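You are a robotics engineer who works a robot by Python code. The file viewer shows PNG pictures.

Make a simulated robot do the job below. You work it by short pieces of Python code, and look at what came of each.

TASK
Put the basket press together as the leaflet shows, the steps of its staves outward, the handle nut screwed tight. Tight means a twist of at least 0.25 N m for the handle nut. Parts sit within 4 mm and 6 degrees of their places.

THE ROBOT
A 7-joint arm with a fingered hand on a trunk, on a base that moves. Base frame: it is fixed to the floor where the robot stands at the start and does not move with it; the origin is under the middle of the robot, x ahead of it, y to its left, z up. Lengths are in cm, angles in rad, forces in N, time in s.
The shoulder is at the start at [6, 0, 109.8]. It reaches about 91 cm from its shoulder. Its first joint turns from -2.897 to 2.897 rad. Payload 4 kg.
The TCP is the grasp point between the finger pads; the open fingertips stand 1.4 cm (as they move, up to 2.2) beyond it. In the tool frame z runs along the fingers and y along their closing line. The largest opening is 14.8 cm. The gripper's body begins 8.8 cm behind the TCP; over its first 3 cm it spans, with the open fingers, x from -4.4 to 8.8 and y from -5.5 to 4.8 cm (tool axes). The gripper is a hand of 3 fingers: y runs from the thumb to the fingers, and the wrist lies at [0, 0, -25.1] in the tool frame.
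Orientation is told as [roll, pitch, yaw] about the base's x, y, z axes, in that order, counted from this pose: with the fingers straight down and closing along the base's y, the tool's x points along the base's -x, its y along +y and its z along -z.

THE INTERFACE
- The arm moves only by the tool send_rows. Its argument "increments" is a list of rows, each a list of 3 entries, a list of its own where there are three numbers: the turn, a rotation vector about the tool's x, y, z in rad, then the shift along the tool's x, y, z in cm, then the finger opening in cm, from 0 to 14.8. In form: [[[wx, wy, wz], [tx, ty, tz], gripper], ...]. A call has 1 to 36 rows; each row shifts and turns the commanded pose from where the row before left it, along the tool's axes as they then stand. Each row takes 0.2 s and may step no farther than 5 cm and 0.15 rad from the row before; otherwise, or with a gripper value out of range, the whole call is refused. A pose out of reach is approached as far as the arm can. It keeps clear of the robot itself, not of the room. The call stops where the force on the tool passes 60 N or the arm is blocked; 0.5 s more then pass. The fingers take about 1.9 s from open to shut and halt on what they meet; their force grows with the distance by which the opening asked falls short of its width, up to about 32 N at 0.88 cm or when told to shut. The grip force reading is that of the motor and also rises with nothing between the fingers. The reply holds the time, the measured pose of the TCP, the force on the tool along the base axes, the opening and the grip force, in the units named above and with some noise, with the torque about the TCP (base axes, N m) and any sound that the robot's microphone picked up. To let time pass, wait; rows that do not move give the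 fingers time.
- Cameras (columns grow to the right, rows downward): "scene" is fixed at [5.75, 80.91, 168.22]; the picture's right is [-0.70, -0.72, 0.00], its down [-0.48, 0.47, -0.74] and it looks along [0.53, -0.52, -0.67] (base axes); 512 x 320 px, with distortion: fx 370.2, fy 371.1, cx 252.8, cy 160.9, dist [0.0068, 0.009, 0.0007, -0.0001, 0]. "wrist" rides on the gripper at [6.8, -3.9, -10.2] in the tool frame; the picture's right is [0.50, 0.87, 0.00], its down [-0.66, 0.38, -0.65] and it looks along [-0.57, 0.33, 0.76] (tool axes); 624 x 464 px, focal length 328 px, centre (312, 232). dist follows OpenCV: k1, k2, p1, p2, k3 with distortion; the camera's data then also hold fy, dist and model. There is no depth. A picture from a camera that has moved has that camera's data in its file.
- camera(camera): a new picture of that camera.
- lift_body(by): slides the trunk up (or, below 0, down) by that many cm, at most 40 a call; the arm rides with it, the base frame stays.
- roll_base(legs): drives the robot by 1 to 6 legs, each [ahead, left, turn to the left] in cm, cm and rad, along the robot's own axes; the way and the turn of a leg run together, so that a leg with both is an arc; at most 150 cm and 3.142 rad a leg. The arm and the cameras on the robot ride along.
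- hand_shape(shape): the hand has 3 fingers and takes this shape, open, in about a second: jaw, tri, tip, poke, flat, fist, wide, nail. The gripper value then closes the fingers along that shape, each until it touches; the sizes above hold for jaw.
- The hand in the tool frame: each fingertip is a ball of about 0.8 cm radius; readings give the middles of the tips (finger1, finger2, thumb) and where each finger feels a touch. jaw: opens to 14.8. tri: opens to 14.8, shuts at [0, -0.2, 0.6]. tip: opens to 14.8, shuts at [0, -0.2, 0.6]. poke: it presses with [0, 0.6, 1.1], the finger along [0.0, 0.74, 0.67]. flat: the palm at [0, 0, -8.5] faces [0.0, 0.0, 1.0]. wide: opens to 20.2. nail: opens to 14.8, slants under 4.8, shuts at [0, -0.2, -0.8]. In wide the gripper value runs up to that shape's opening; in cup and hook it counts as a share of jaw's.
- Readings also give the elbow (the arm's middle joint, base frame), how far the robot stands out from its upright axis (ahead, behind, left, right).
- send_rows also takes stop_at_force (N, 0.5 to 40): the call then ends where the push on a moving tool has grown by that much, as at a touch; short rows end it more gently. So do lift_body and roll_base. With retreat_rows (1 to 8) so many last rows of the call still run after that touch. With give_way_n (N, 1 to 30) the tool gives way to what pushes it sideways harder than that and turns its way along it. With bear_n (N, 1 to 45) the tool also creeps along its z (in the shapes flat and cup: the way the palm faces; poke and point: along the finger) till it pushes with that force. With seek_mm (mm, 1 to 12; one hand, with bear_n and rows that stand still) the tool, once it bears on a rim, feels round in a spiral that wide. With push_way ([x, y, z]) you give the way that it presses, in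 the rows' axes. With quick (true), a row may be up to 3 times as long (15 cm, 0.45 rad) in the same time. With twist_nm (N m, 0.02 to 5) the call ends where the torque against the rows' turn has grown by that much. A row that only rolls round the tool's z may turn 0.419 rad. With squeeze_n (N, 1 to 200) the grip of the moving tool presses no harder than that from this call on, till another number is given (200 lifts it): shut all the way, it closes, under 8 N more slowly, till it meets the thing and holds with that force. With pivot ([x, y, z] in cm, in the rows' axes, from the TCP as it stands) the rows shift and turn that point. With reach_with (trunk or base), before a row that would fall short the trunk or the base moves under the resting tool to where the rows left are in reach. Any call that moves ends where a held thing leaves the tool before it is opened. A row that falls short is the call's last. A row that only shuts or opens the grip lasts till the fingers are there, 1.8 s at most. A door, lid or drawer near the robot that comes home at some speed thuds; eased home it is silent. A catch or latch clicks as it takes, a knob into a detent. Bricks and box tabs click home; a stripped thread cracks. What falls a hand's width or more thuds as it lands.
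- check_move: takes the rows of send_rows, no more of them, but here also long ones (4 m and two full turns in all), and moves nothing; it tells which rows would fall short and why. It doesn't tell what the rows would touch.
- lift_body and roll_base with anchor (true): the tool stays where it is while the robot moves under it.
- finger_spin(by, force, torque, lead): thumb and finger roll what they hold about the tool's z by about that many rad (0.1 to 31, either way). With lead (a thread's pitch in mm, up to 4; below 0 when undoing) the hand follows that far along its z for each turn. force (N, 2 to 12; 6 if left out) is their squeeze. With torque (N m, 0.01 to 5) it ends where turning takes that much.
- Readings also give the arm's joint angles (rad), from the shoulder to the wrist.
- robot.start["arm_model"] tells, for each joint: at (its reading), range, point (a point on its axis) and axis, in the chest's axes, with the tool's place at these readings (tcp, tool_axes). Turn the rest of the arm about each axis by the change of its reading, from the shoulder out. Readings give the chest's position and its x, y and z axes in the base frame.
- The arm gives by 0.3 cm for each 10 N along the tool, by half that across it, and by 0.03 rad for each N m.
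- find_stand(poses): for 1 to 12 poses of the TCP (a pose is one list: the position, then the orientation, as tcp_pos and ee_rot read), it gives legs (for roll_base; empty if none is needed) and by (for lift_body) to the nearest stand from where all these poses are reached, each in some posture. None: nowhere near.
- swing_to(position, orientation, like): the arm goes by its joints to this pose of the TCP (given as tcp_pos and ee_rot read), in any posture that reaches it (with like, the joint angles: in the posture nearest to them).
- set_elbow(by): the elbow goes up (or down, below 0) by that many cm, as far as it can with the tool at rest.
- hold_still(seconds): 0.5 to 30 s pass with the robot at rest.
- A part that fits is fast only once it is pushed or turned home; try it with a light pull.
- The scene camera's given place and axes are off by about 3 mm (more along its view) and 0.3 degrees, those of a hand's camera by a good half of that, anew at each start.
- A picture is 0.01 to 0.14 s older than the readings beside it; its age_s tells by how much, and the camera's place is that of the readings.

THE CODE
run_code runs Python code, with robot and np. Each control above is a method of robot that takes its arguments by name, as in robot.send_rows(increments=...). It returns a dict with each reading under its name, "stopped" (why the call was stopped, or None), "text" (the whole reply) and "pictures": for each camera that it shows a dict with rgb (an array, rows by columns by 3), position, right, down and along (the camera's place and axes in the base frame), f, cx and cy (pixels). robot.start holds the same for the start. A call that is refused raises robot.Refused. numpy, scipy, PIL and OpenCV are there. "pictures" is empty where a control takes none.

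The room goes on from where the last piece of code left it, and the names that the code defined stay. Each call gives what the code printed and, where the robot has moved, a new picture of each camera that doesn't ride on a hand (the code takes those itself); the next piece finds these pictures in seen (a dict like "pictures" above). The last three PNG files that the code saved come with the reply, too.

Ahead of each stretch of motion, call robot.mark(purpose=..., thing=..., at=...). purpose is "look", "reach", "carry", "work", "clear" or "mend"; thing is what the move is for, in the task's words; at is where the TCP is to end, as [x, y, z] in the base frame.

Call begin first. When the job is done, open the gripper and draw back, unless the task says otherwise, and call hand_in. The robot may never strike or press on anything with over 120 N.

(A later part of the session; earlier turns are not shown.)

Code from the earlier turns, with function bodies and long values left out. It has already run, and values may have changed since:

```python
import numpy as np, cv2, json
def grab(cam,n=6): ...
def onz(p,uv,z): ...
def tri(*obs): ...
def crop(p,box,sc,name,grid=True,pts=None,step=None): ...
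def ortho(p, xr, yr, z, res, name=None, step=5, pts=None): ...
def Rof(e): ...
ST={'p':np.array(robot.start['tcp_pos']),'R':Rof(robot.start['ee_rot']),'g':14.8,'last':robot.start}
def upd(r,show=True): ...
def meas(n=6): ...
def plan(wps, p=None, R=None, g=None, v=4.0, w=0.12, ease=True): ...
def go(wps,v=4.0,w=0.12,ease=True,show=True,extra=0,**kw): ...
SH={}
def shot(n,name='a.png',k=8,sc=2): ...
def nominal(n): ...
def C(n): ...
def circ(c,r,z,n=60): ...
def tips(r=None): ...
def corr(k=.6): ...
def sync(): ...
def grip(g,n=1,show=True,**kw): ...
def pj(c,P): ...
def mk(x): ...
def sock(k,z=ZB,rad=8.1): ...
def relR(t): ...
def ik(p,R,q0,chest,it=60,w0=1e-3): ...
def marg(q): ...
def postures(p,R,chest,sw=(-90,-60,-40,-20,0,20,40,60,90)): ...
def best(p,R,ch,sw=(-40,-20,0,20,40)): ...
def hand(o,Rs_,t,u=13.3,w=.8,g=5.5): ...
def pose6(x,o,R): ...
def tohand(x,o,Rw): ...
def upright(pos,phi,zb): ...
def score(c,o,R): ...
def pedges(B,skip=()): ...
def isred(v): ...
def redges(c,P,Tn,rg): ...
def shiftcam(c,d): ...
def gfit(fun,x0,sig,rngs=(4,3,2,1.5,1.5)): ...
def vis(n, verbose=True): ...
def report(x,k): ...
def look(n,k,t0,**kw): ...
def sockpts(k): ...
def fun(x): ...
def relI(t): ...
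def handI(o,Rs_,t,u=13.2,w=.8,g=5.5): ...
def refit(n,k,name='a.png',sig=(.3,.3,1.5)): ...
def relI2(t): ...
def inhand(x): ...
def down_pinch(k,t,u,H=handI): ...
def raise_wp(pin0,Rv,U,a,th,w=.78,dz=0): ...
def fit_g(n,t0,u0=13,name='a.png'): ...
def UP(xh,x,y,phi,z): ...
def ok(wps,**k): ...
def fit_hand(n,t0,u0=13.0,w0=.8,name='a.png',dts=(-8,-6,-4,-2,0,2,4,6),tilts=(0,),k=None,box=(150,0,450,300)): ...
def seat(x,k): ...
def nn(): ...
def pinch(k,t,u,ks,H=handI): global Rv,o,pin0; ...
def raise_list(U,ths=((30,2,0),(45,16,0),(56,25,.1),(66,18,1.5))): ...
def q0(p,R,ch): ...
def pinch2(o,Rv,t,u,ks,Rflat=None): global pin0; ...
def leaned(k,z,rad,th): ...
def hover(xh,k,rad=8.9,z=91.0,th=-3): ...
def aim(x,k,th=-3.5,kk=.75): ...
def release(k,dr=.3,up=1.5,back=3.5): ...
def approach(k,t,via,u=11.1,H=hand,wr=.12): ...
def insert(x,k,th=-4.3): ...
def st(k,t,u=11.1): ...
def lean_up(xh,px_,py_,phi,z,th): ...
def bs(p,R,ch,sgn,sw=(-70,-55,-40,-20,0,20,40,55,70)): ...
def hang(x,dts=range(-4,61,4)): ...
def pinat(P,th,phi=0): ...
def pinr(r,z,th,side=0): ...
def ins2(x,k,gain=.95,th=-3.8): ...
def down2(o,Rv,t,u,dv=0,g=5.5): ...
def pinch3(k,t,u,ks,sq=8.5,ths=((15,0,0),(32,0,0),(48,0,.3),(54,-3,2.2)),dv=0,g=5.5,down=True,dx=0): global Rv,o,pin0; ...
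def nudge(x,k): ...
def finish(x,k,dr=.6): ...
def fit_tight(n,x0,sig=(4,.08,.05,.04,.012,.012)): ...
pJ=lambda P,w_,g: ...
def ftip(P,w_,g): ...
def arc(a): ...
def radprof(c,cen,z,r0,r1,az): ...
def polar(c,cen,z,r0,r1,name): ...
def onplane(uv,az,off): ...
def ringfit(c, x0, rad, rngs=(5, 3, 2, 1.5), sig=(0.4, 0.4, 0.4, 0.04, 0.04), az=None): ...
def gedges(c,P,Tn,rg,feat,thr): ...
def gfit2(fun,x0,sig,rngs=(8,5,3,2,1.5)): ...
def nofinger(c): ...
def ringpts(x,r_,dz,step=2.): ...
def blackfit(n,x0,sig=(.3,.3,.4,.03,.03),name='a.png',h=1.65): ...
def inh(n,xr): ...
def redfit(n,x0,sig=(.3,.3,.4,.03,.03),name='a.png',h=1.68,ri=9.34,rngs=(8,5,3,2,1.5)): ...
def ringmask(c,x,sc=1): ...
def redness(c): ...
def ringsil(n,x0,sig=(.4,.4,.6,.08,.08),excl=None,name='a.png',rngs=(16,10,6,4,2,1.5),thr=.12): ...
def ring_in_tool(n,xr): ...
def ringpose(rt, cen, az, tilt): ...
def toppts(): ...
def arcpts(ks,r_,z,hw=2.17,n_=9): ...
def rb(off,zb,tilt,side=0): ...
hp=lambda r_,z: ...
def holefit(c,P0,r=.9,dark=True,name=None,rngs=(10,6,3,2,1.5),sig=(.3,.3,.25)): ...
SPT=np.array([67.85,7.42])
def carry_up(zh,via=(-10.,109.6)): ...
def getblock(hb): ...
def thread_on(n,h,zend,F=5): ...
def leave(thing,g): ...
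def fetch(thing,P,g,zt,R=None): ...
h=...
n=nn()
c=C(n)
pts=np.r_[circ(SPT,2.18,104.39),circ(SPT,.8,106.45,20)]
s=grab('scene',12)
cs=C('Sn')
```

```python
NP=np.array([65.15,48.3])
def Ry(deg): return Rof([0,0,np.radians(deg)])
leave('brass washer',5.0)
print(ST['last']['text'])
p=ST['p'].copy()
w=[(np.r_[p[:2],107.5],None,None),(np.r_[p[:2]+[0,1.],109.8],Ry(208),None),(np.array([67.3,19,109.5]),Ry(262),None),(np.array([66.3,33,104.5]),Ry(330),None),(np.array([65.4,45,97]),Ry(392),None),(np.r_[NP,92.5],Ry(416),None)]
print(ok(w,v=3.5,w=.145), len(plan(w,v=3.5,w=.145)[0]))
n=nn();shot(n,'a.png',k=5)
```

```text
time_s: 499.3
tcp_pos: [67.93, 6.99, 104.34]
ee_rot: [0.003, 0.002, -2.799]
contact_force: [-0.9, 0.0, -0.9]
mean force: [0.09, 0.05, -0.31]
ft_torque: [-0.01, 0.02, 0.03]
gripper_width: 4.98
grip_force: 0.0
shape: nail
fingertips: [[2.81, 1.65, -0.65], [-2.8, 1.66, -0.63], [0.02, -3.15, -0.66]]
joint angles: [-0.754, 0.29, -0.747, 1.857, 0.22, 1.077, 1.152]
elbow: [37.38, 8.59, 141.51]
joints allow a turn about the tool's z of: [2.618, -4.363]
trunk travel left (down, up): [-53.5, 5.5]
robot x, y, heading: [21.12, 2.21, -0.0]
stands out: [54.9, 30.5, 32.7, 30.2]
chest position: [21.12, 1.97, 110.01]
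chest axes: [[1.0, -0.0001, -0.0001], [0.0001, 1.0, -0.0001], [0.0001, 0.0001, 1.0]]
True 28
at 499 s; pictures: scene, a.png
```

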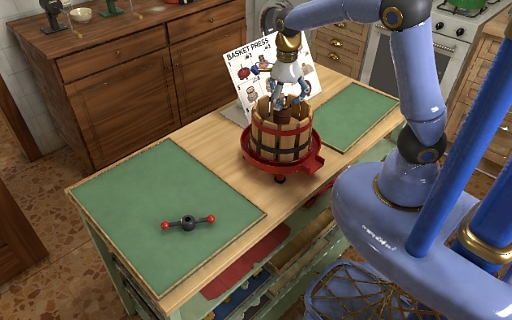

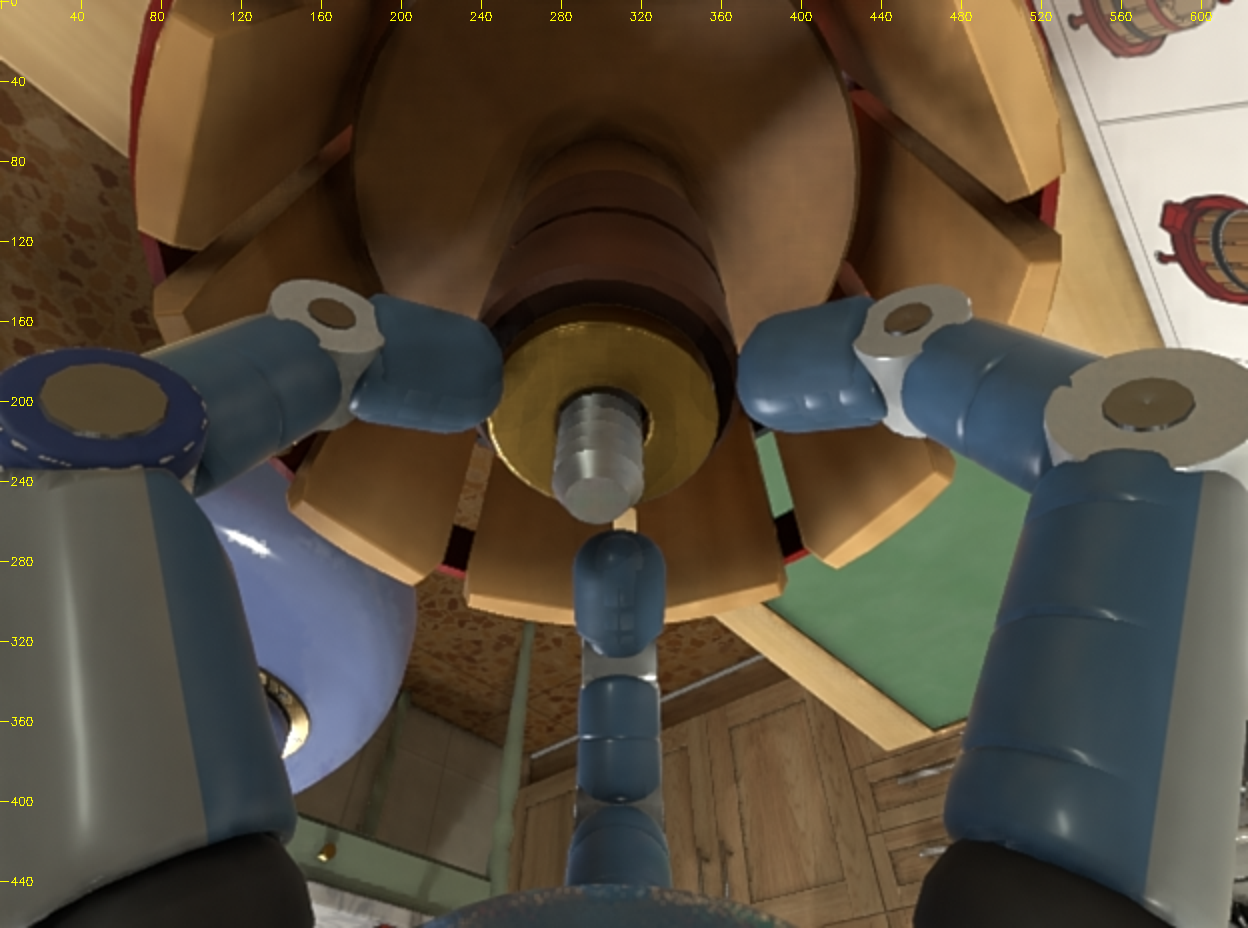

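```python
NW=n
assert ok(w+[(np.r_[NP,85.4],None,None)],v=3.5,w=.145)
robot.mark(purpose='reach',thing='handle nut',at=[*NP,85.5])
r=go(w,v=3.5,w=.145,extra=1)
if not r['stopped']:
    corr()
    r=upd(robot.hand_shape(shape='jaw'));ST['g']=14.8
    n=nn();shot(n,'a.png',k=8)
```

```text
time_s: 505.4 | tcp_pos: [65.04, 48.13, 92.42] | ee_rot: [-0.002, 0.003, 0.978] | contact_force: [-0.8, 0.0, 0.1] | ft_torque: [0.0, -0.02, 0.0] | gripper_width: 4.98 | grip_force: 0.1 | fingertips: [[2.81, 1.65, -0.65], [-2.83, 1.59, -0.67], [0.02, -3.15, -0.66]] | joint angles: [-0.827, 0.913, 0.112, 1.086, -0.099, 1.15, -1.613] | joints allow a turn about the tool's z of: [5.061, -1.571] | chest position: [21.07, 2.09, 109.98]
time_s: 506.3 | tcp_pos: [65.07, 48.15, 92.42] | ee_rot: [-0.001, 0.001, 0.974] | contact_force: [0.0, -0.2, 0.2] | ft_torque: [-0.04, 0.01, 0.01] | gripper_width: 14.05 | grip_force: 0.1 | fingertips: [[6.97, 3.98, 0.65], [-7.02, 4.04, 0.56], [0.02, -8.13, 0.63]] | joint angles: [-0.826, 0.913, 0.112, 1.087, -0.099, 1.148, -1.611] | chest position: [21.08, 2.1, 109.98]
at 506 s; pictures: scene, a.png
```

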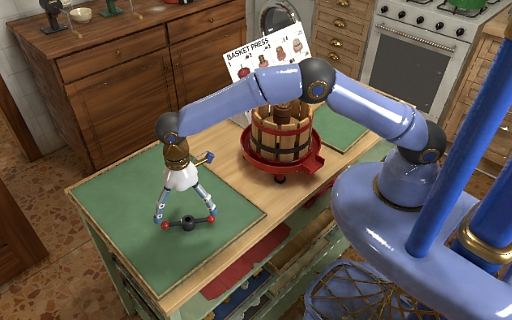

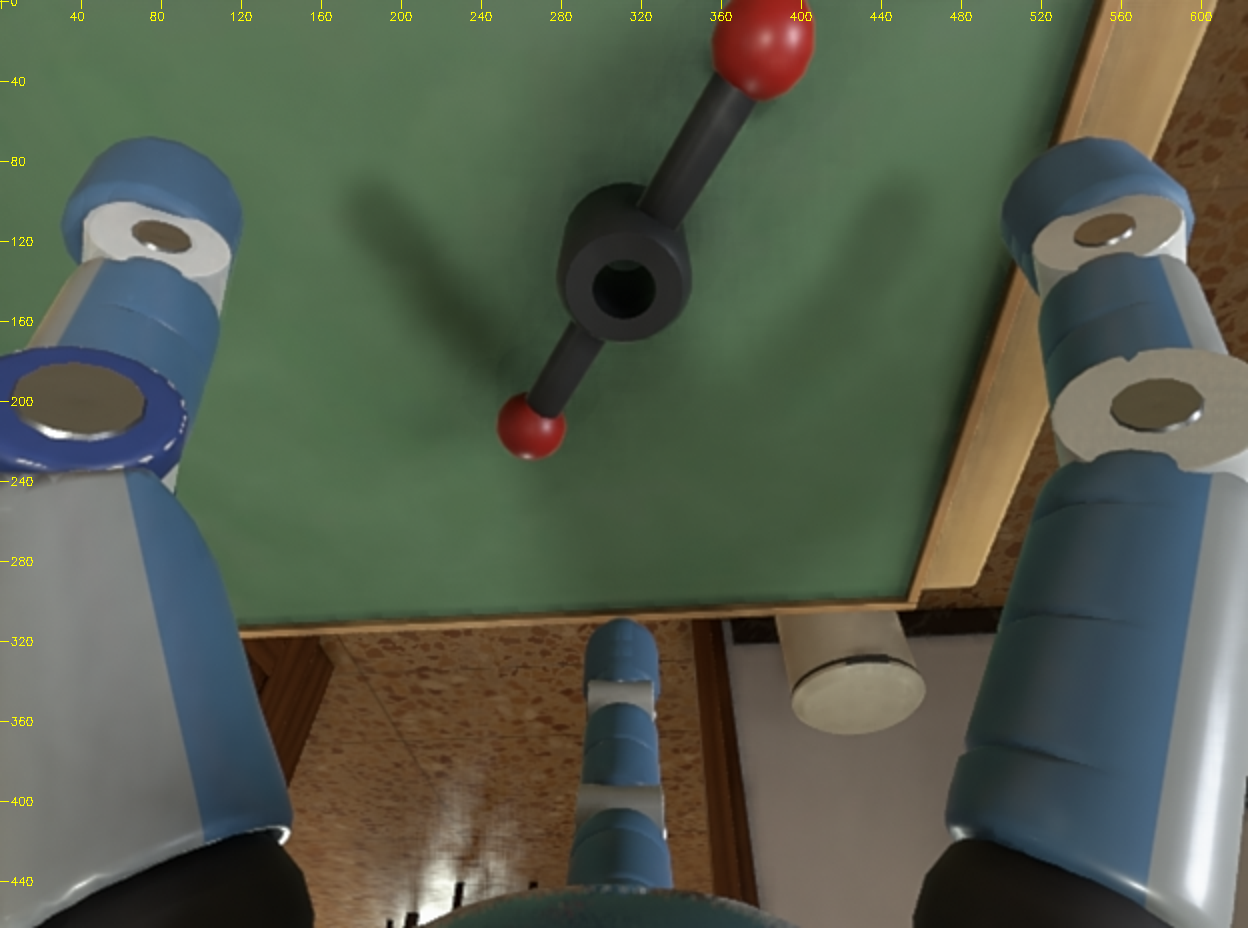

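```python
NH=n;c=C(n)
print('ball1',tri((c,(381.5,20)),(cs,(210.6,218.5))),'ball2',tri((c,(265.5,212.7)),(cs,(164.4,224.8))),'hole',tri((c,(311.5,144.7)),(cs,(187.3,218.8))))
for z in (84.5,84.8,85.1):
    a,b=onz(c,(381.5,20),z),onz(c,(265.5,212.7),z);print(z,a.round(2),b.round(2),((a+b)/2).round(2),np.linalg.norm(a-b)/2,np.degrees(np.arctan2(*(b-a)[1::-1])))
for z in (85.9,86.1,86.3):print(z,onz(c,(311.5,144.7),z).round(2))
h0=onz(c,(311.5,144.7),86.1)
im=dict(c);im['rgb']=np.clip((c['rgb']/255.)**.6*300,0,255).astype(np.uint8)
crop(im,(250,60,380,200),8,'a.png',pts=pj(c,np.r_[circ(h0,.82,86.1,24),circ(h0,1.75,86.1,36),circ(h0,1.75,83.0,36)]))
```

```text
ball1 (array([61.48, 43.02, 84.89]), [0.01, 0.01]) ball2 (array([68.66, 53.68, 84.83]), [0.08, 0.08]) hole (array([65.08, 48.31, 86.09]), [0.04, 0.04])
84.5 [61.41 43.06 84.5 ] [68.66 53.86 84.5 ] [65.03 48.46 84.5 ] 6.501963115717873 56.12895777518445
84.8 [61.46 43.02 84.8 ] [68.59 53.64 84.8 ] [65.02 48.33 84.8 ] 6.393778865742629 56.128957775184425
85.1 [61.51 42.97 85.1 ] [68.51 53.41 85.1 ] [65.01 48.19 85.1 ] 6.285594615767376 56.128957775184425
85.9 [65.06 48.38 85.9 ]
86.1 [65.05 48.28 86.1 ]
86.3 [65.04 48.18 86.3 ]
at 506 s; pictures: a.png
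```

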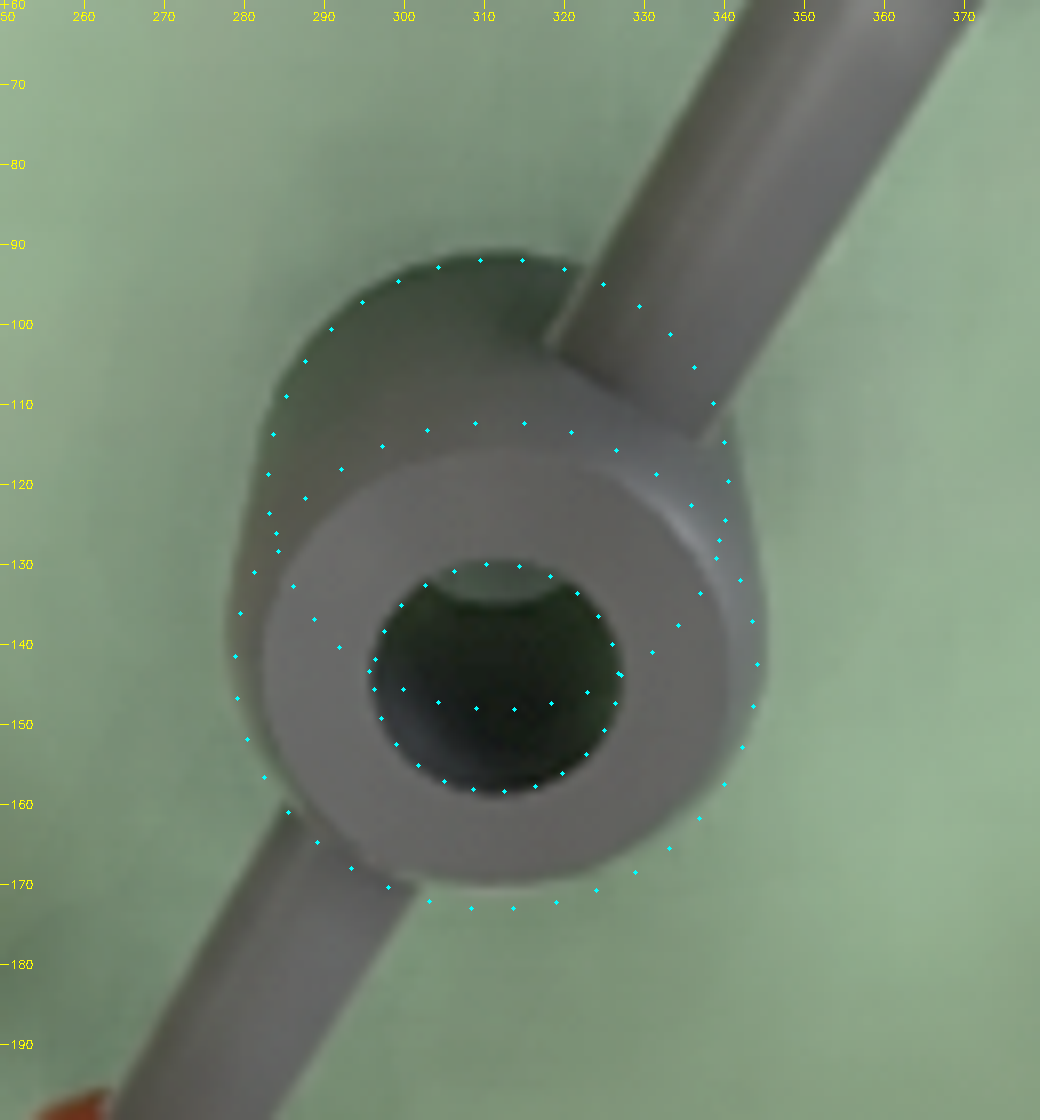

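```python
NP=np.array([65.05,48.31]);RN=Ry(56.1)
ST['p'],ST['R']=nominal(n);print(ST['p'])
robot.mark(purpose='reach',thing='handle nut',at=[*NP,85.5])
w=[(np.r_[NP,88.8],RN,5.8),(np.r_[NP,85.5],RN,5.8)]
r=go(w,v=.62,stop_at_force=4,ease=False)
n=nn();shot(n,'a.png',k=5);print(nominal(n)[0],tips())
```

```text
[65.07857443 48.14062422 92.43074815]
time_s: 509.6 | tcp_pos: [65.04, 48.4, 85.44] | ee_rot: [-0.002, 0.003, 0.983] | contact_force: [0.4, -0.6, -0.4] | ft_torque: [-0.02, 0.02, 0.05] | gripper_width: 5.86 | grip_force: 0.1 | fingertips: [[3.13, 1.75, 0.6], [-3.22, 1.97, 0.57], [-0.04, -3.73, 0.65]] | joint angles: [-0.829, 1.019, 0.115, 1.11, -0.117, 1.021, -1.604] | joints allow a turn about the tool's z of: [5.061, -1.745] | chest position: [21.09, 2.11, 109.98]
[64.98744505 48.43930554 85.48936118] [[61.85 46.76 84.85]
 [65.19 52.17 84.86]
 [68.17 46.36 84.8 ]]
at 510 s; pictures: scene, a.png
```

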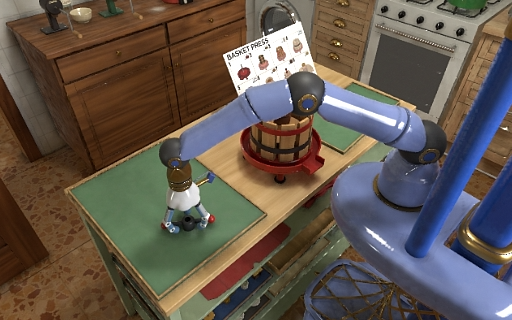

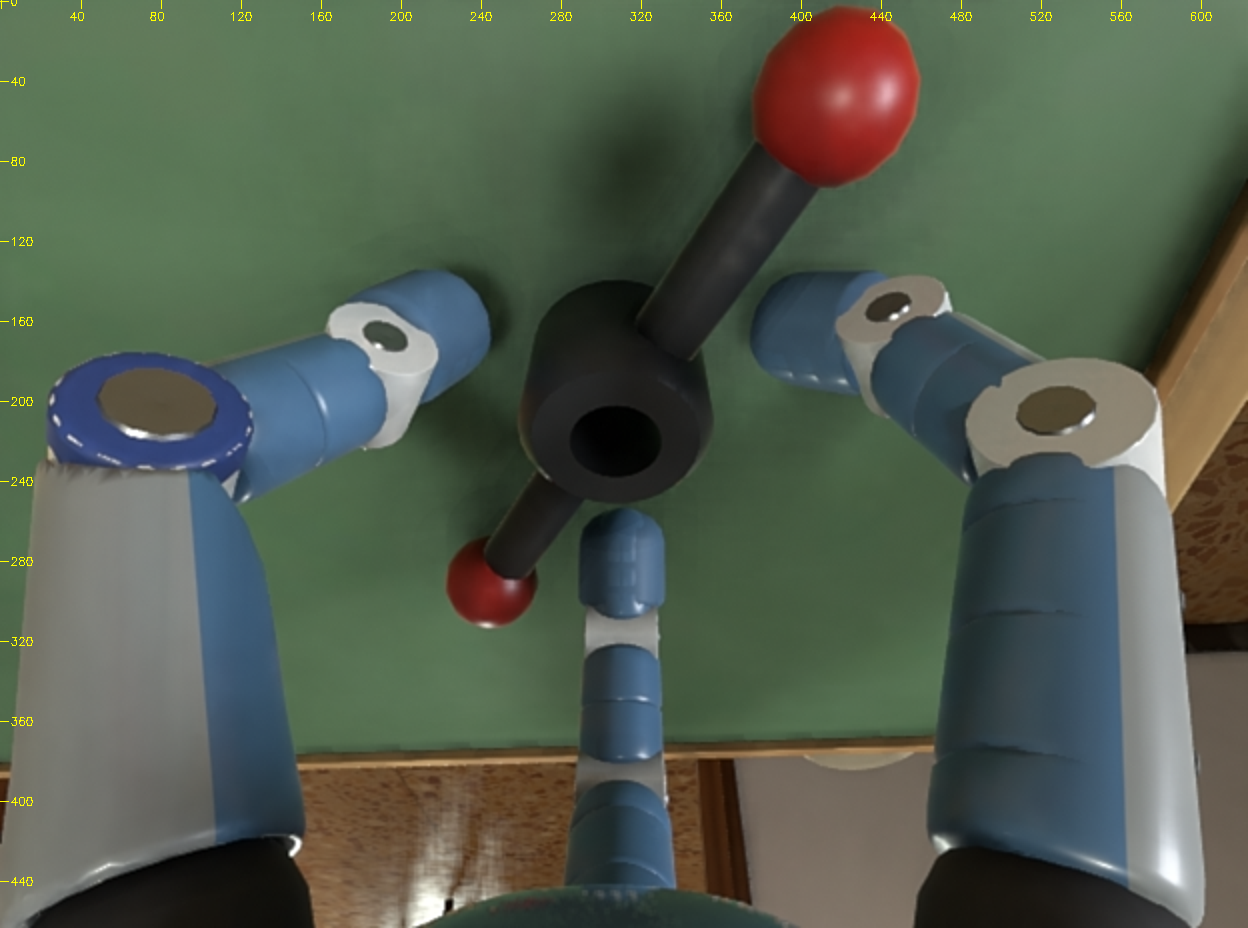

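```python
r=grip(2.6,n=2,squeeze_n=18)
n=nn();shot(n,'a.png',k=5);print(nominal(n)[0],tips())
```

```text
time_s: 511.0 | tcp_pos: [64.99, 48.39, 85.43] | ee_rot: [-0.002, 0.003, 0.983] | contact_force: [-0.4, -0.2, -0.2] | mean force: [0.13, -0.2, 0.1] | ft_torque: [-0.04, 0.01, 0.02] | gripper_width: 3.68 | grip_force: 17.9 | fingertips: [[1.89, 1.27, 0.45], [-2.01, 1.17, 0.37], [0.0, -2.32, 0.48]] | touch: [[1.48, 0.99, 0.46], [-1.53, 0.94, 0.33], [0.1, -1.87, 0.52]] | joint angles: [-0.829, 1.019, 0.115, 1.11, -0.117, 1.021, -1.604] | joints allow a turn about the tool's z of: [5.061, -1.745] | chest position: [21.09, 2.11, 109.98]
[65.02725231 48.38086481 85.40199214] [[62.89 47.52 84.98]
 [65.13 50.71 85.05]
 [66.92 47.1  84.95]]
at 511 s; pictures: scene, a.png
```

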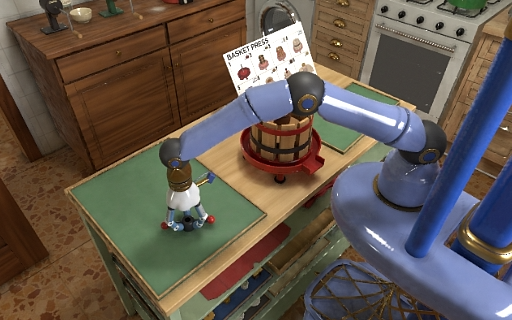

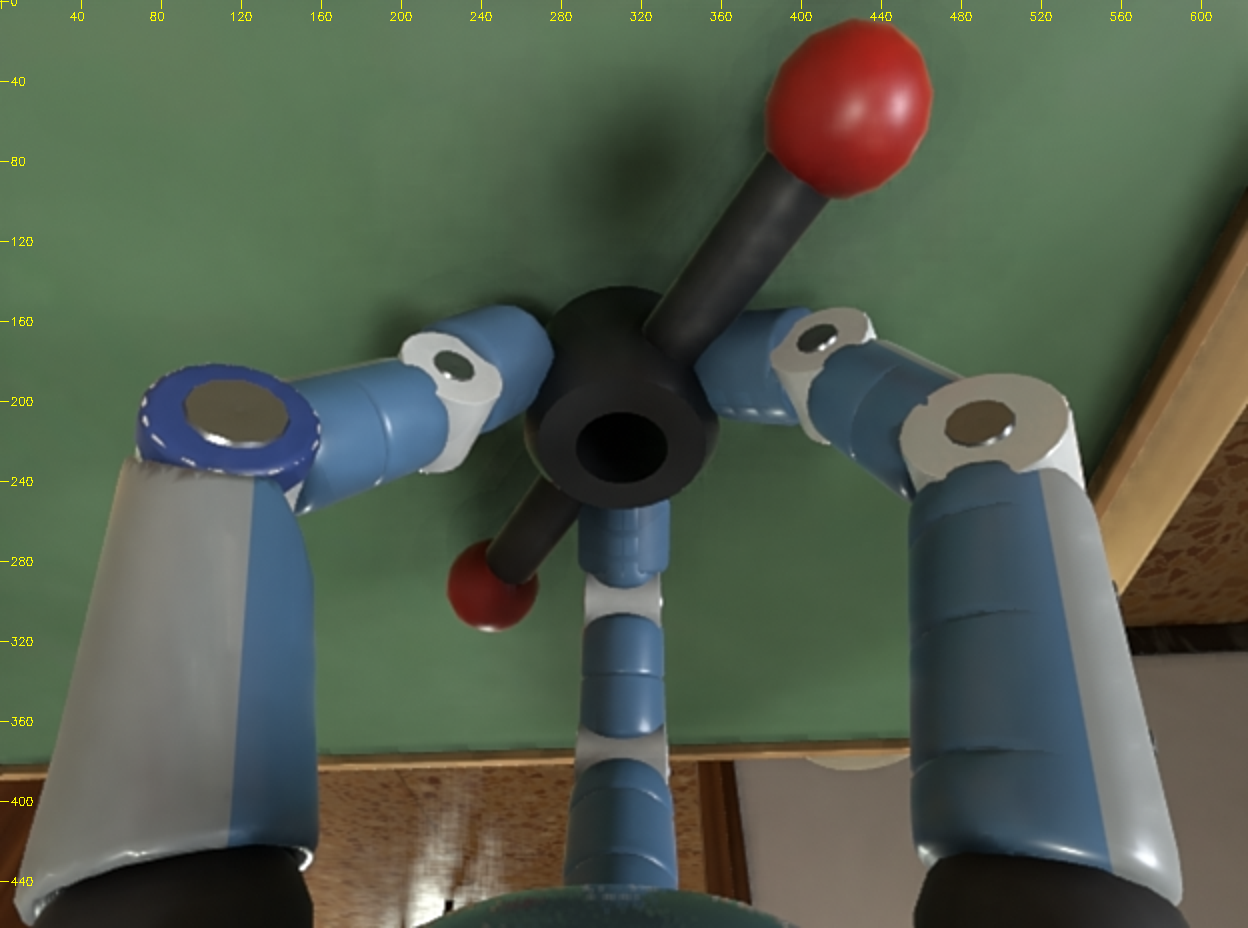

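```python
NG=n;sync();p=ST['p'].copy()
robot.mark(purpose='carry',thing='handle nut',at=[*SPT,108.8])
w=[(p+[0,0,3],None,None),(np.array([65.4,43,99]),None,None),(np.array([66.5,30,108]),None,None),(np.array([67.6,14,111]),RN,None),(np.r_[SPT,109.7],RN,None)]
if ok(w,v=3.2):
    r=go(w,v=3.2,extra=3)
    n=nn();shot(n,'a.png',k=8);print(nominal(n)[0],tips())
```

```text
time_s: 515.3 | tcp_pos: [67.82, 7.31, 109.63] | ee_rot: [0.003, -0.005, 0.984] | contact_force: [0.1, -0.3, -3.5] | mean force: [0.18, -0.05, -3.42] | ft_torque: [-0.02, 0.0, -0.04] | gripper_width: 3.55 | grip_force: 17.8 | fingertips: [[2.01, 1.09, 0.55], [-1.94, 1.28, 0.38], [0.0, -2.32, 0.48]] | touch: [[1.62, 0.87, 0.49], [-1.5, 0.86, 0.52], [0.05, -1.93, 0.53]] | joint angles: [-0.145, 0.173, -0.023, 1.756, 0.01, 1.21, -2.435] | joints allow a turn about the tool's z of: [5.585, -0.524] | chest position: [21.1, 2.09, 110.02]
[ 67.86126046   7.30017321 109.50544926] [[ 65.8    6.24 109.07]
 [ 67.83   9.64 109.26]
 [ 69.75   6.03 109.14]]
at 515 s; pictures: scene, a.png
```

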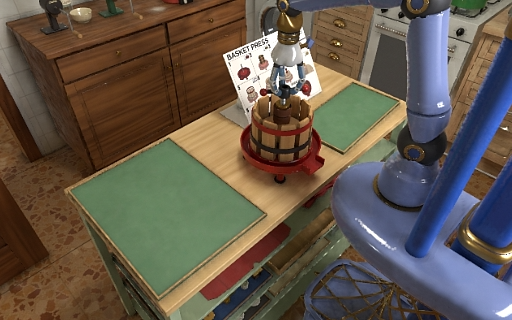

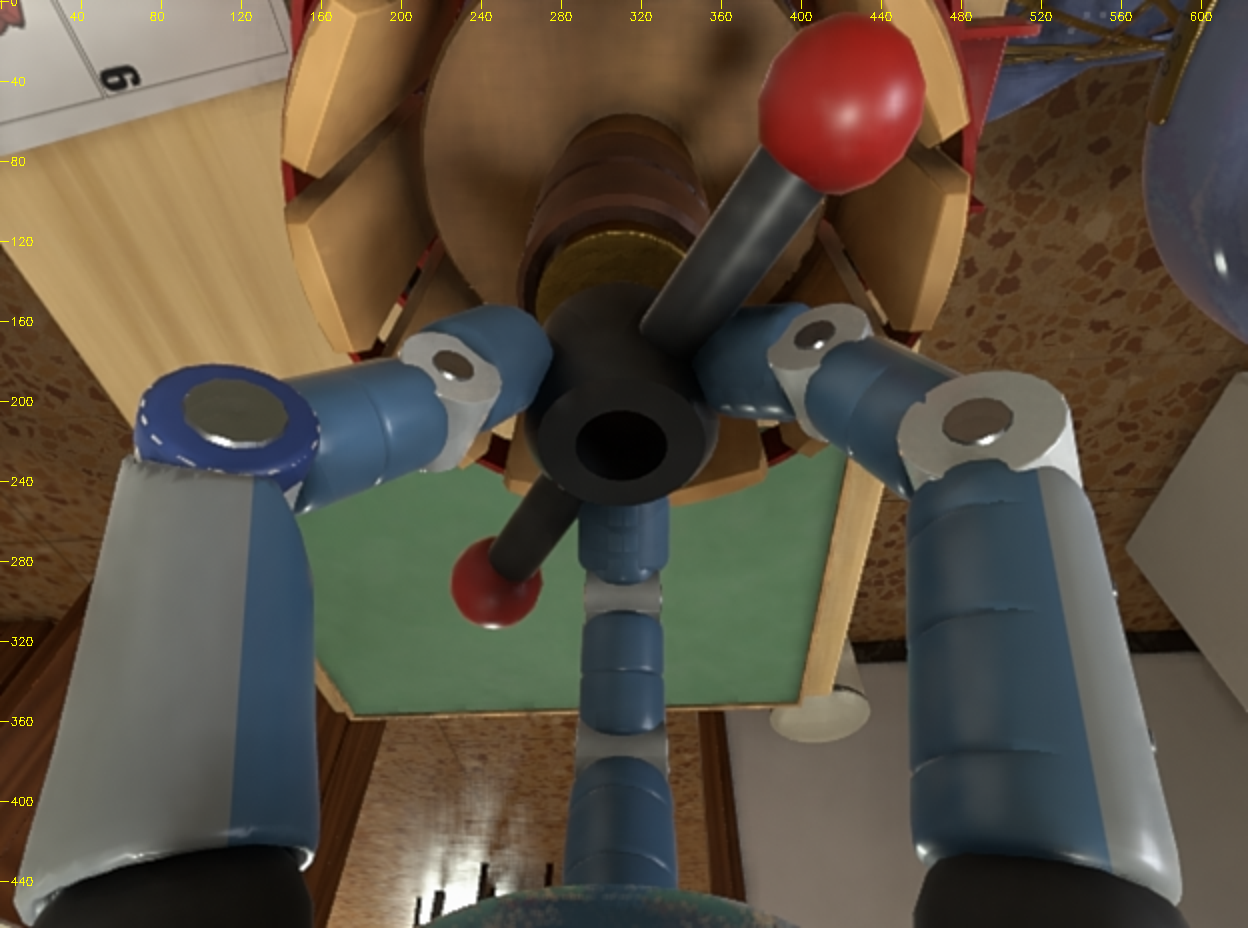

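```python
c=C(n);N1=n
p,R=nominal(n)
h=holefit(c,np.r_[p[:2],p[2]+.7],r=.85,name=None)
im=dict(c);im['rgb']=np.clip((c['rgb']/255.)**.55*330,0,255).astype(np.uint8)
crop(im,(240,40,390,270),5,'a.png',pts=pj(c,np.r_[circ(h,.85,h[2],24),circ(h,1.55,h[2],36),circ(h,1.83,h[2]-3.1,36),circ(SPT,2.18,104.2,48)]))
# washer and spindle from the release picture
cw=C(NW);L=np.log(cw['rgb'].astype(float).mean(2)+8)
crop(cw,(220,120,390,290),6,'b.png',pts=pj(cw,np.r_[circ(SPT,2.18,104.2,48),circ(SPT,.55,106.4,16)]))
for nm in (NG,n):
    cc=C(nm);pp,RR=nominal(nm)
    m=(cc['rgb'][...,0].astype(int)-cc['rgb'][...,1]>45)
    k,lab,st,ce=cv2.connectedComponentsWithStats(m.astype(np.uint8))
    print([(ce[i].round(1),st[i,4]) for i in range(1,k) if st[i,4]>600])
print(R.T@(h-p),p)
```

```text
hole [ 67.83   7.24 110.07] [0.02 0.09 0.11] [60] 0.1
[(array([425.2,  53.4]), np.int32(5425)), (array([237.9, 297.7]), np.int32(602))]
[(array([158.1,  43.4]), np.int32(1349)), (array([488. ,  36.7]), np.int32(1583)), (array([421.9,  50.3]), np.int32(5890)), (array([242.4, 296.1]), np.int32(779))]
[ 0.06012675 -0.00462347 -0.56647257] [ 67.86126046   7.30017321 109.50544926]
at 515 s; pictures: a.png, b.png
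```

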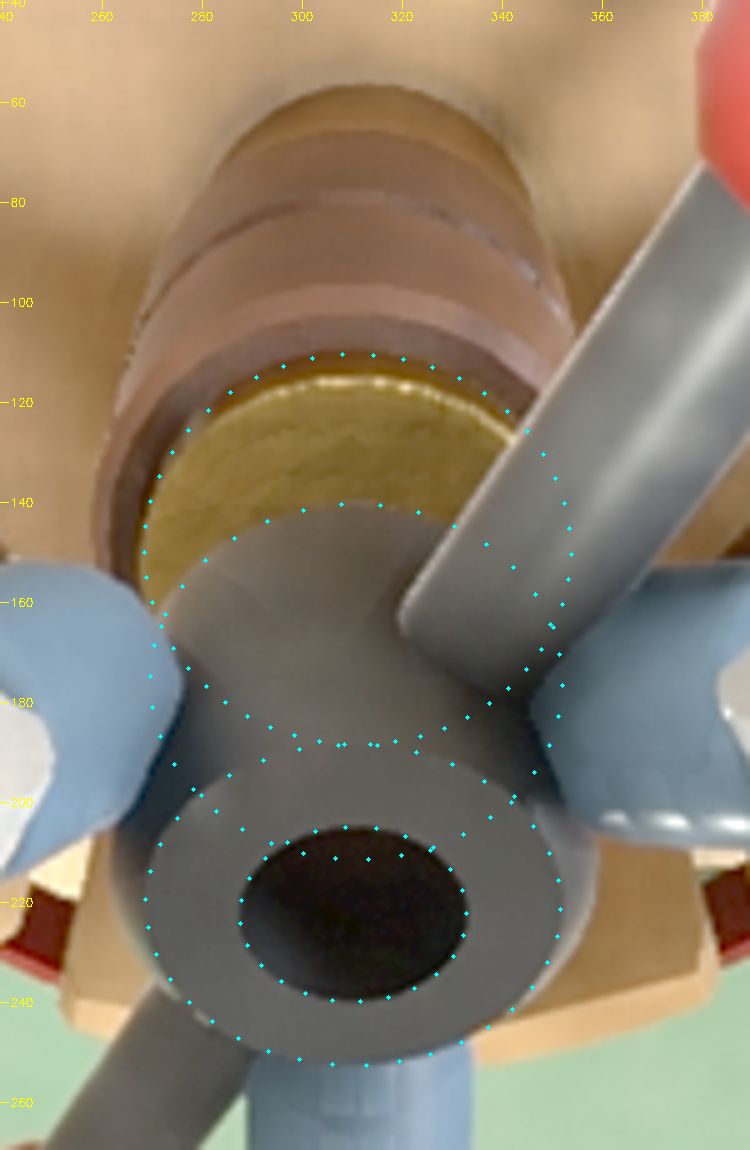

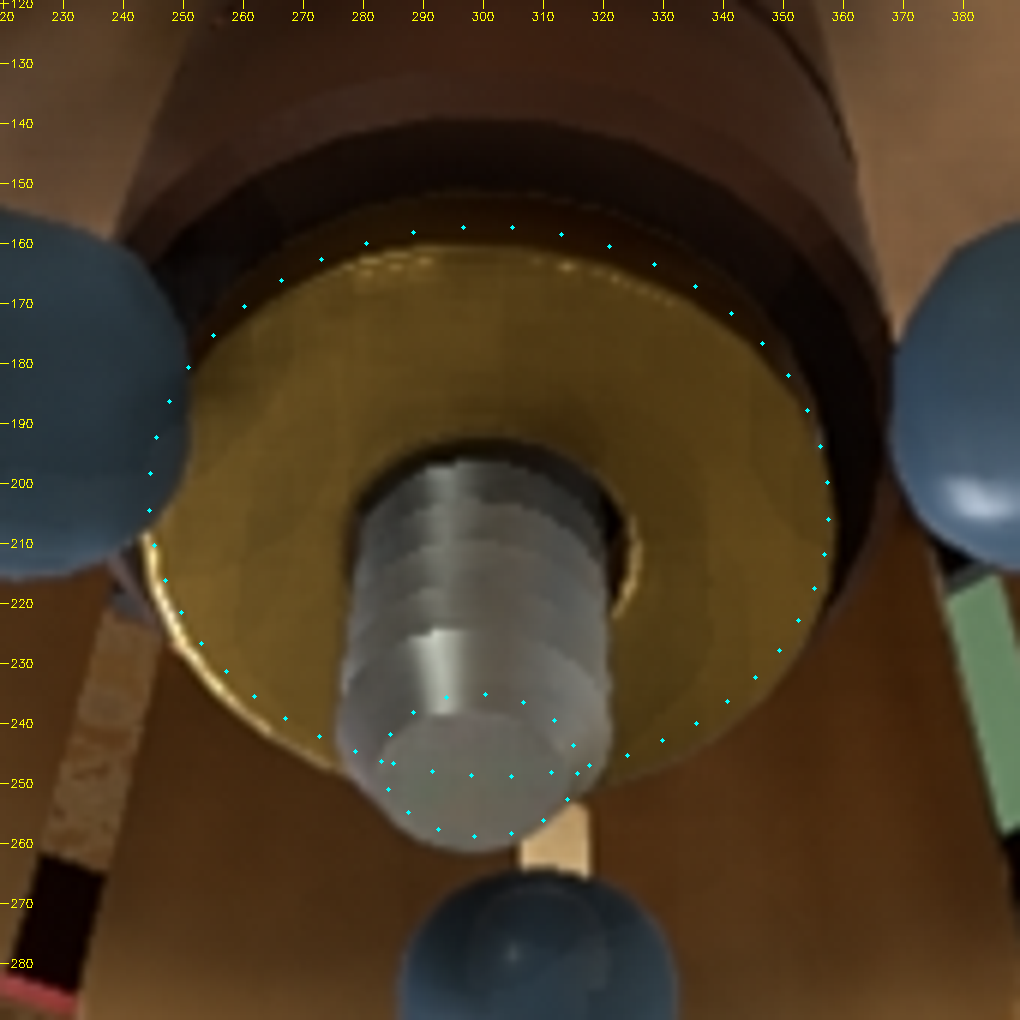

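```python
ST['p'],ST['R']=nominal(n);p=ST['p'].copy();d=np.array([67.85,7.46,0])-np.r_[h[:2],0];HT=ST['R'].T@(h-p)
r=go([(p+d+[0,0,-.25],RN,None),(p+d+[0,0,-1.6],RN,None)],v=.25,stop_at_force=4,ease=False)
n=nn();shot(n,'a.png',k=6);c=C(n);p,R=nominal(n);print(p);h=holefit(c,p+R@HT,r=.85);print(R.T@(h-p))
```

```text
time_s: 517.1 | tcp_pos: [67.69, 7.53, 108.77] | ee_rot: [0.001, -0.003, 0.975] | contact_force: [-0.2, -1.3, -1.0] | ft_torque: [-0.02, 0.03, 0.02] | gripper_width: 3.54 | grip_force: 18.3 | fingertips: [[2.01, 1.09, 0.55], [-1.85, 1.1, 0.52], [0.0, -2.32, 0.48]] | touch: [[1.62, 0.86, 0.45], [-1.52, 0.94, 0.53], [0.14, -1.91, 0.52]] | joint angles: [-0.148, 0.18, -0.021, 1.772, 0.009, 1.189, -2.421] | joints allow a turn about the tool's z of: [5.585, -0.524] | chest position: [21.08, 2.09, 110.02] | stopped in row 7: the force on the tool changed by as much as was asked; the commanded pose now lies on the row's line, as far along as the tool got
STOPPED stopped in row 7: the force on the tool changed by as much as was asked; the commanded pose now lies on the row's line, as far along as the tool got
[ 67.74414852   7.5417852  108.73773209]
hole [ 67.7    7.45 109.28] [0.02 0.09 0.11] [60] 0.06
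[ 0.09360477 -0.01506666 -0.54208262]
at 517 s; pictures: scene, a.png
```

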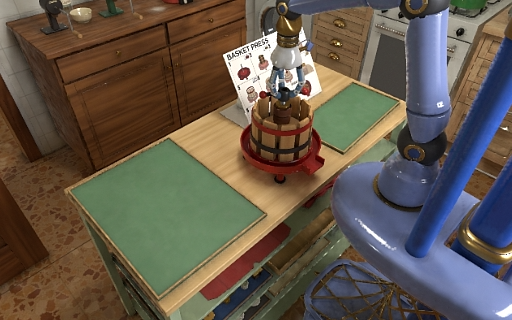

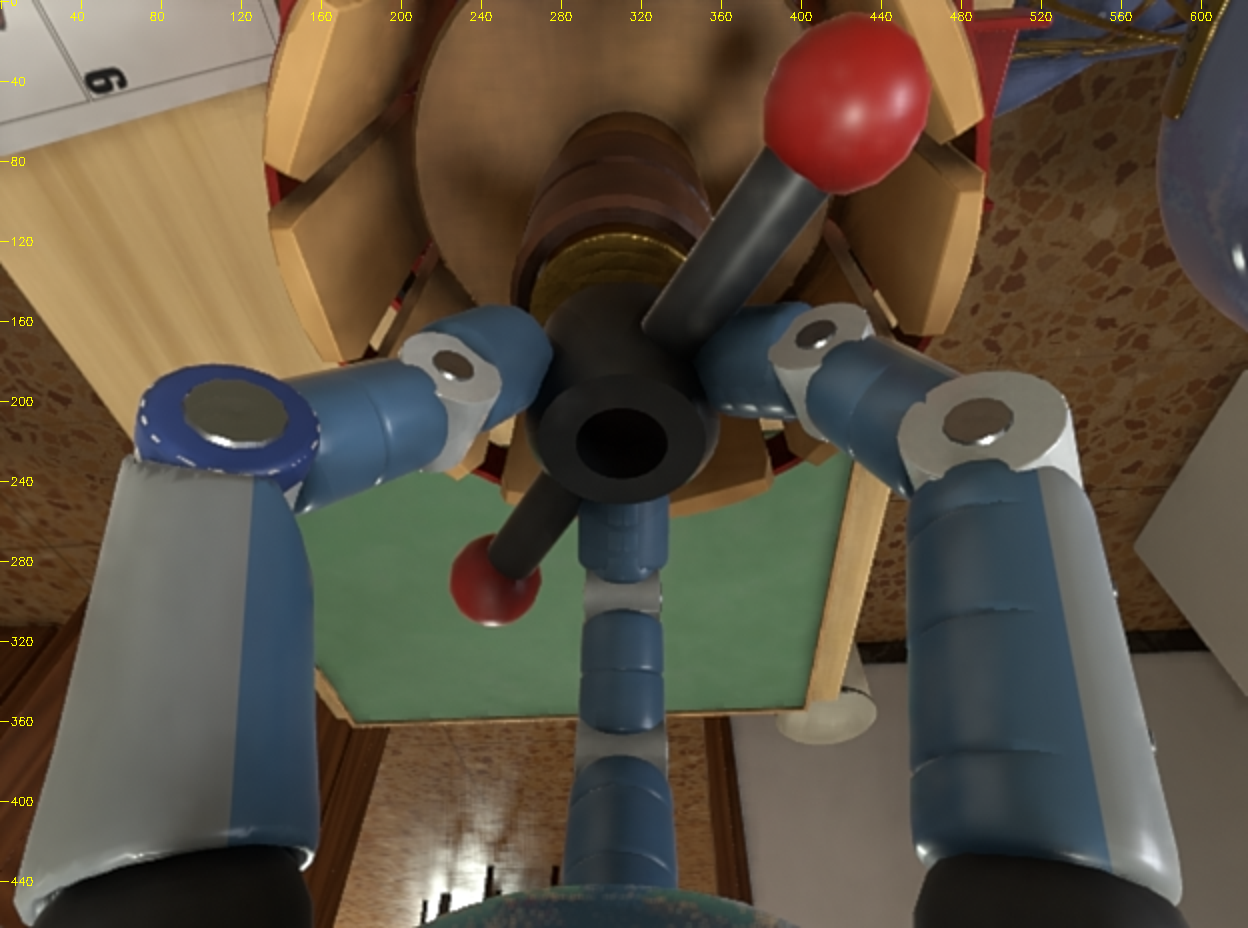

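```python
robot.mark(purpose='work',thing='handle nut',at=[67.8,7.45,108.4])
A=np.radians(300);ws=np.r_[.4,.7,np.ones(13),.6];ws=ws/ws.sum()*A;print(ws.max())
rows=[[[0,0,float(a)],[0,0,0],2.6] for a in ws]
print(robot.check_move(increments=rows)['text'])
try:
    r=upd(robot.send_rows(increments=rows,bear_n=3,twist_nm=.2,pivot=[.06,-.02,0]))
    ST['p'],ST['R']=meas()
    n=nn();shot(n,'a.png',k=6);c=C(n);p,R=nominal(n);print(p);h=holefit(c,p+R@HT,r=.85);print(R.T@(h-p))
except robot.Refused as e: print('refused',e)
```

```text
0.3561896432641489
every row is in reach
fingertips at the last pose, as now bent (base frame): [[67.6, 5.2, 108.2], [66.0, 8.8, 108.2], [70.0, 8.6, 108.2]]
time_s: 520.8 | tcp_pos: [67.87, 7.46, 108.3] | ee_rot: [-0.001, -0.006, 2.021] | contact_force: [-3.0, -2.3, 0.1] | ft_torque: [0.01, 0.04, 0.01] | gripper_width: 3.54 | grip_force: 18.2 | fingertips: [[2.01, 1.09, 0.55], [-1.85, 1.1, 0.52], [0.0, -2.32, 0.48]] | touch: [[1.69, 0.84, 0.48], [-1.57, 0.87, 0.52], [0.09, -1.95, 0.47]] | joint angles: [-0.562, 0.208, -0.496, 1.775, 0.11, 1.189, 2.726] | joints allow a turn about the tool's z of: [0.349, -5.76] | chest position: [21.06, 2.07, 110.03]
[ 67.79947058   7.51759415 108.32246017]
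hole [ 67.82   7.46 108.83] [0.07 0.05 0.11] [60] 0.05
[ 0.05645618  0.00375585 -0.51016982]
at 521 s; pictures: scene, a.png
```

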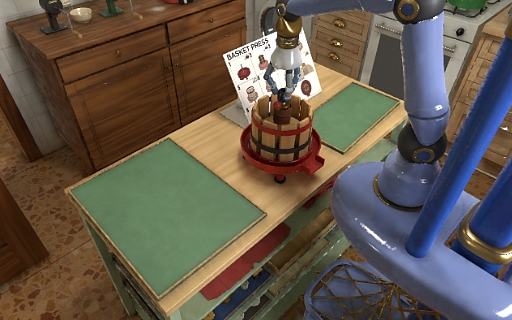

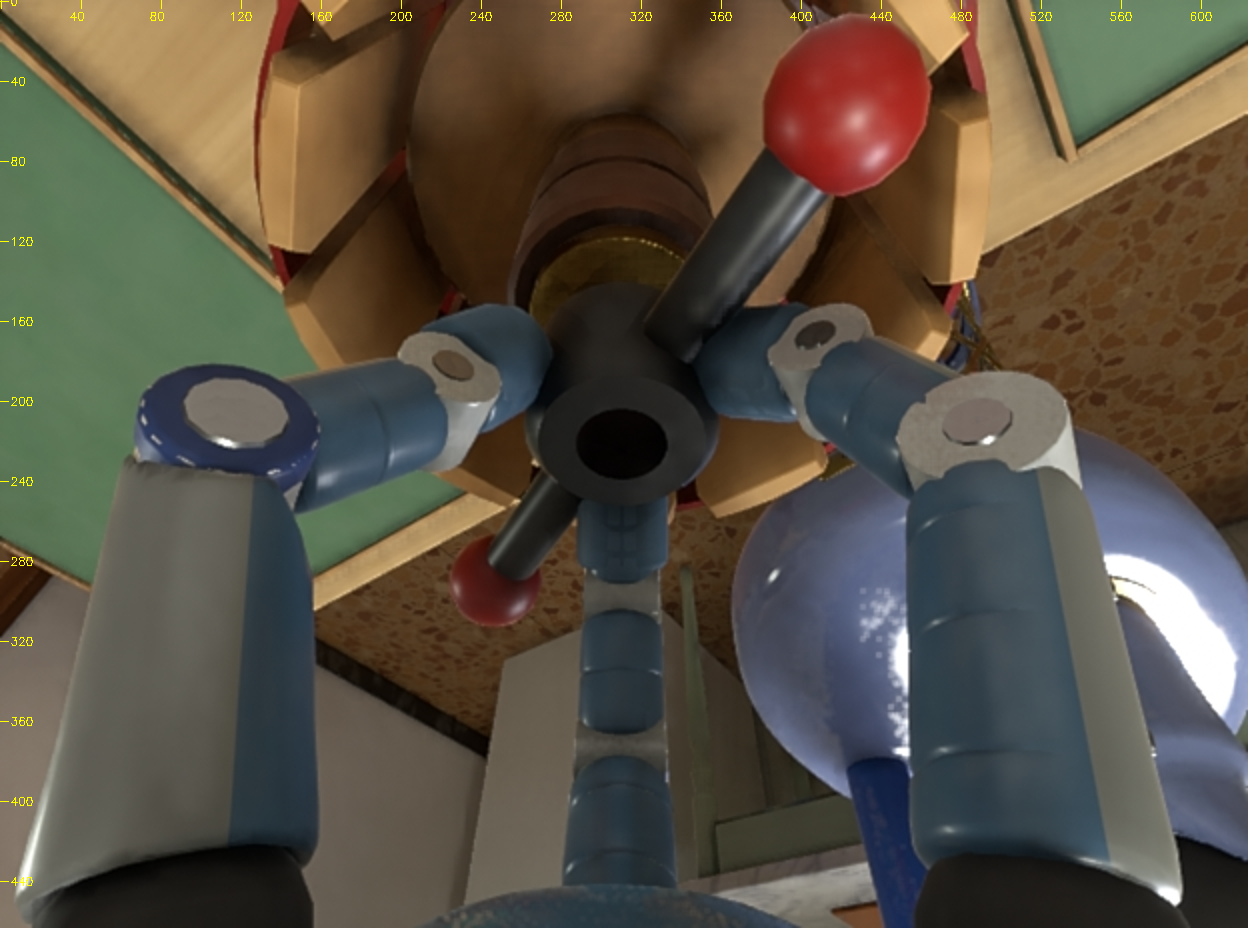

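```python
def rewind(A=np.radians(300),dxy=(0,0),dz=0.,G=5.3,up=1.7):
    R=ST['R'];t=R.T@np.r_[dxy,0]
    rows=[[[0,0,0],[0,0,0],G],[[0,0,0],[0,0,-.7*up],G],[[0,0,-.08],[float(t[0]),float(t[1]),-.3*up],G]]
    k=int(np.ceil((A-.16)/.415+.6));ws=np.r_[.7,np.ones(k-2),.7];ws=ws/ws.sum()*(A-.16)
    rows+=[[[0,0,-float(a)],[0,0,0],G] for a in ws]
    rows+=[[[0,0,-.08],[0,0,.3*up],G],[[0,0,0],[0,0,.4*up],G],[[0,0,0],[0,0,.3*up+dz],G]]
    t=robot.check_move(increments=rows)['text']
    if 'every row' not in t: print(t);return
    r=upd(robot.send_rows(increments=rows));ST['g']=G;ST['p'],ST['R']=meas();return r
def look(name='a.png'):
    global n,c,h
    n=nn();shot(n,name,k=6);c=C(n);p,R=nominal(n);h=holefit(c,p+R@HT,r=.85);print('tcp',p.round(2),'hole in tool',(R.T@(h-p)).round(2))
robot.mark(purpose='work',thing='handle nut',at=[67.82,7.46,108.3])
r=rewind();look()
```

```text
time_s: 525.8 | tcp_pos: [67.7, 7.65, 108.28] | ee_rot: [0.006, 0.001, 0.977] | contact_force: [0.3, 0.7, -0.4] | ft_torque: [0.0, -0.03, 0.0] | gripper_width: 5.38 | grip_force: 0.0 | fingertips: [[2.99, 1.69, 0.58], [-2.98, 1.73, 0.6], [-0.03, -3.45, 0.52]] | joint angles: [-0.079, 0.187, 0.066, 1.777, -0.01, 1.182, -2.402] | joints allow a turn about the tool's z of: [5.585, -0.524] | chest position: [21.08, 2.09, 110.02]
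hole [ 67.79   7.46 108.89] [0.02 0.09 0.11] [60] 0.07
tcp [ 67.73   7.64 108.28] hole in tool [ 0.11 -0.15 -0.6 ]
at 526 s; pictures: scene, a.png
```

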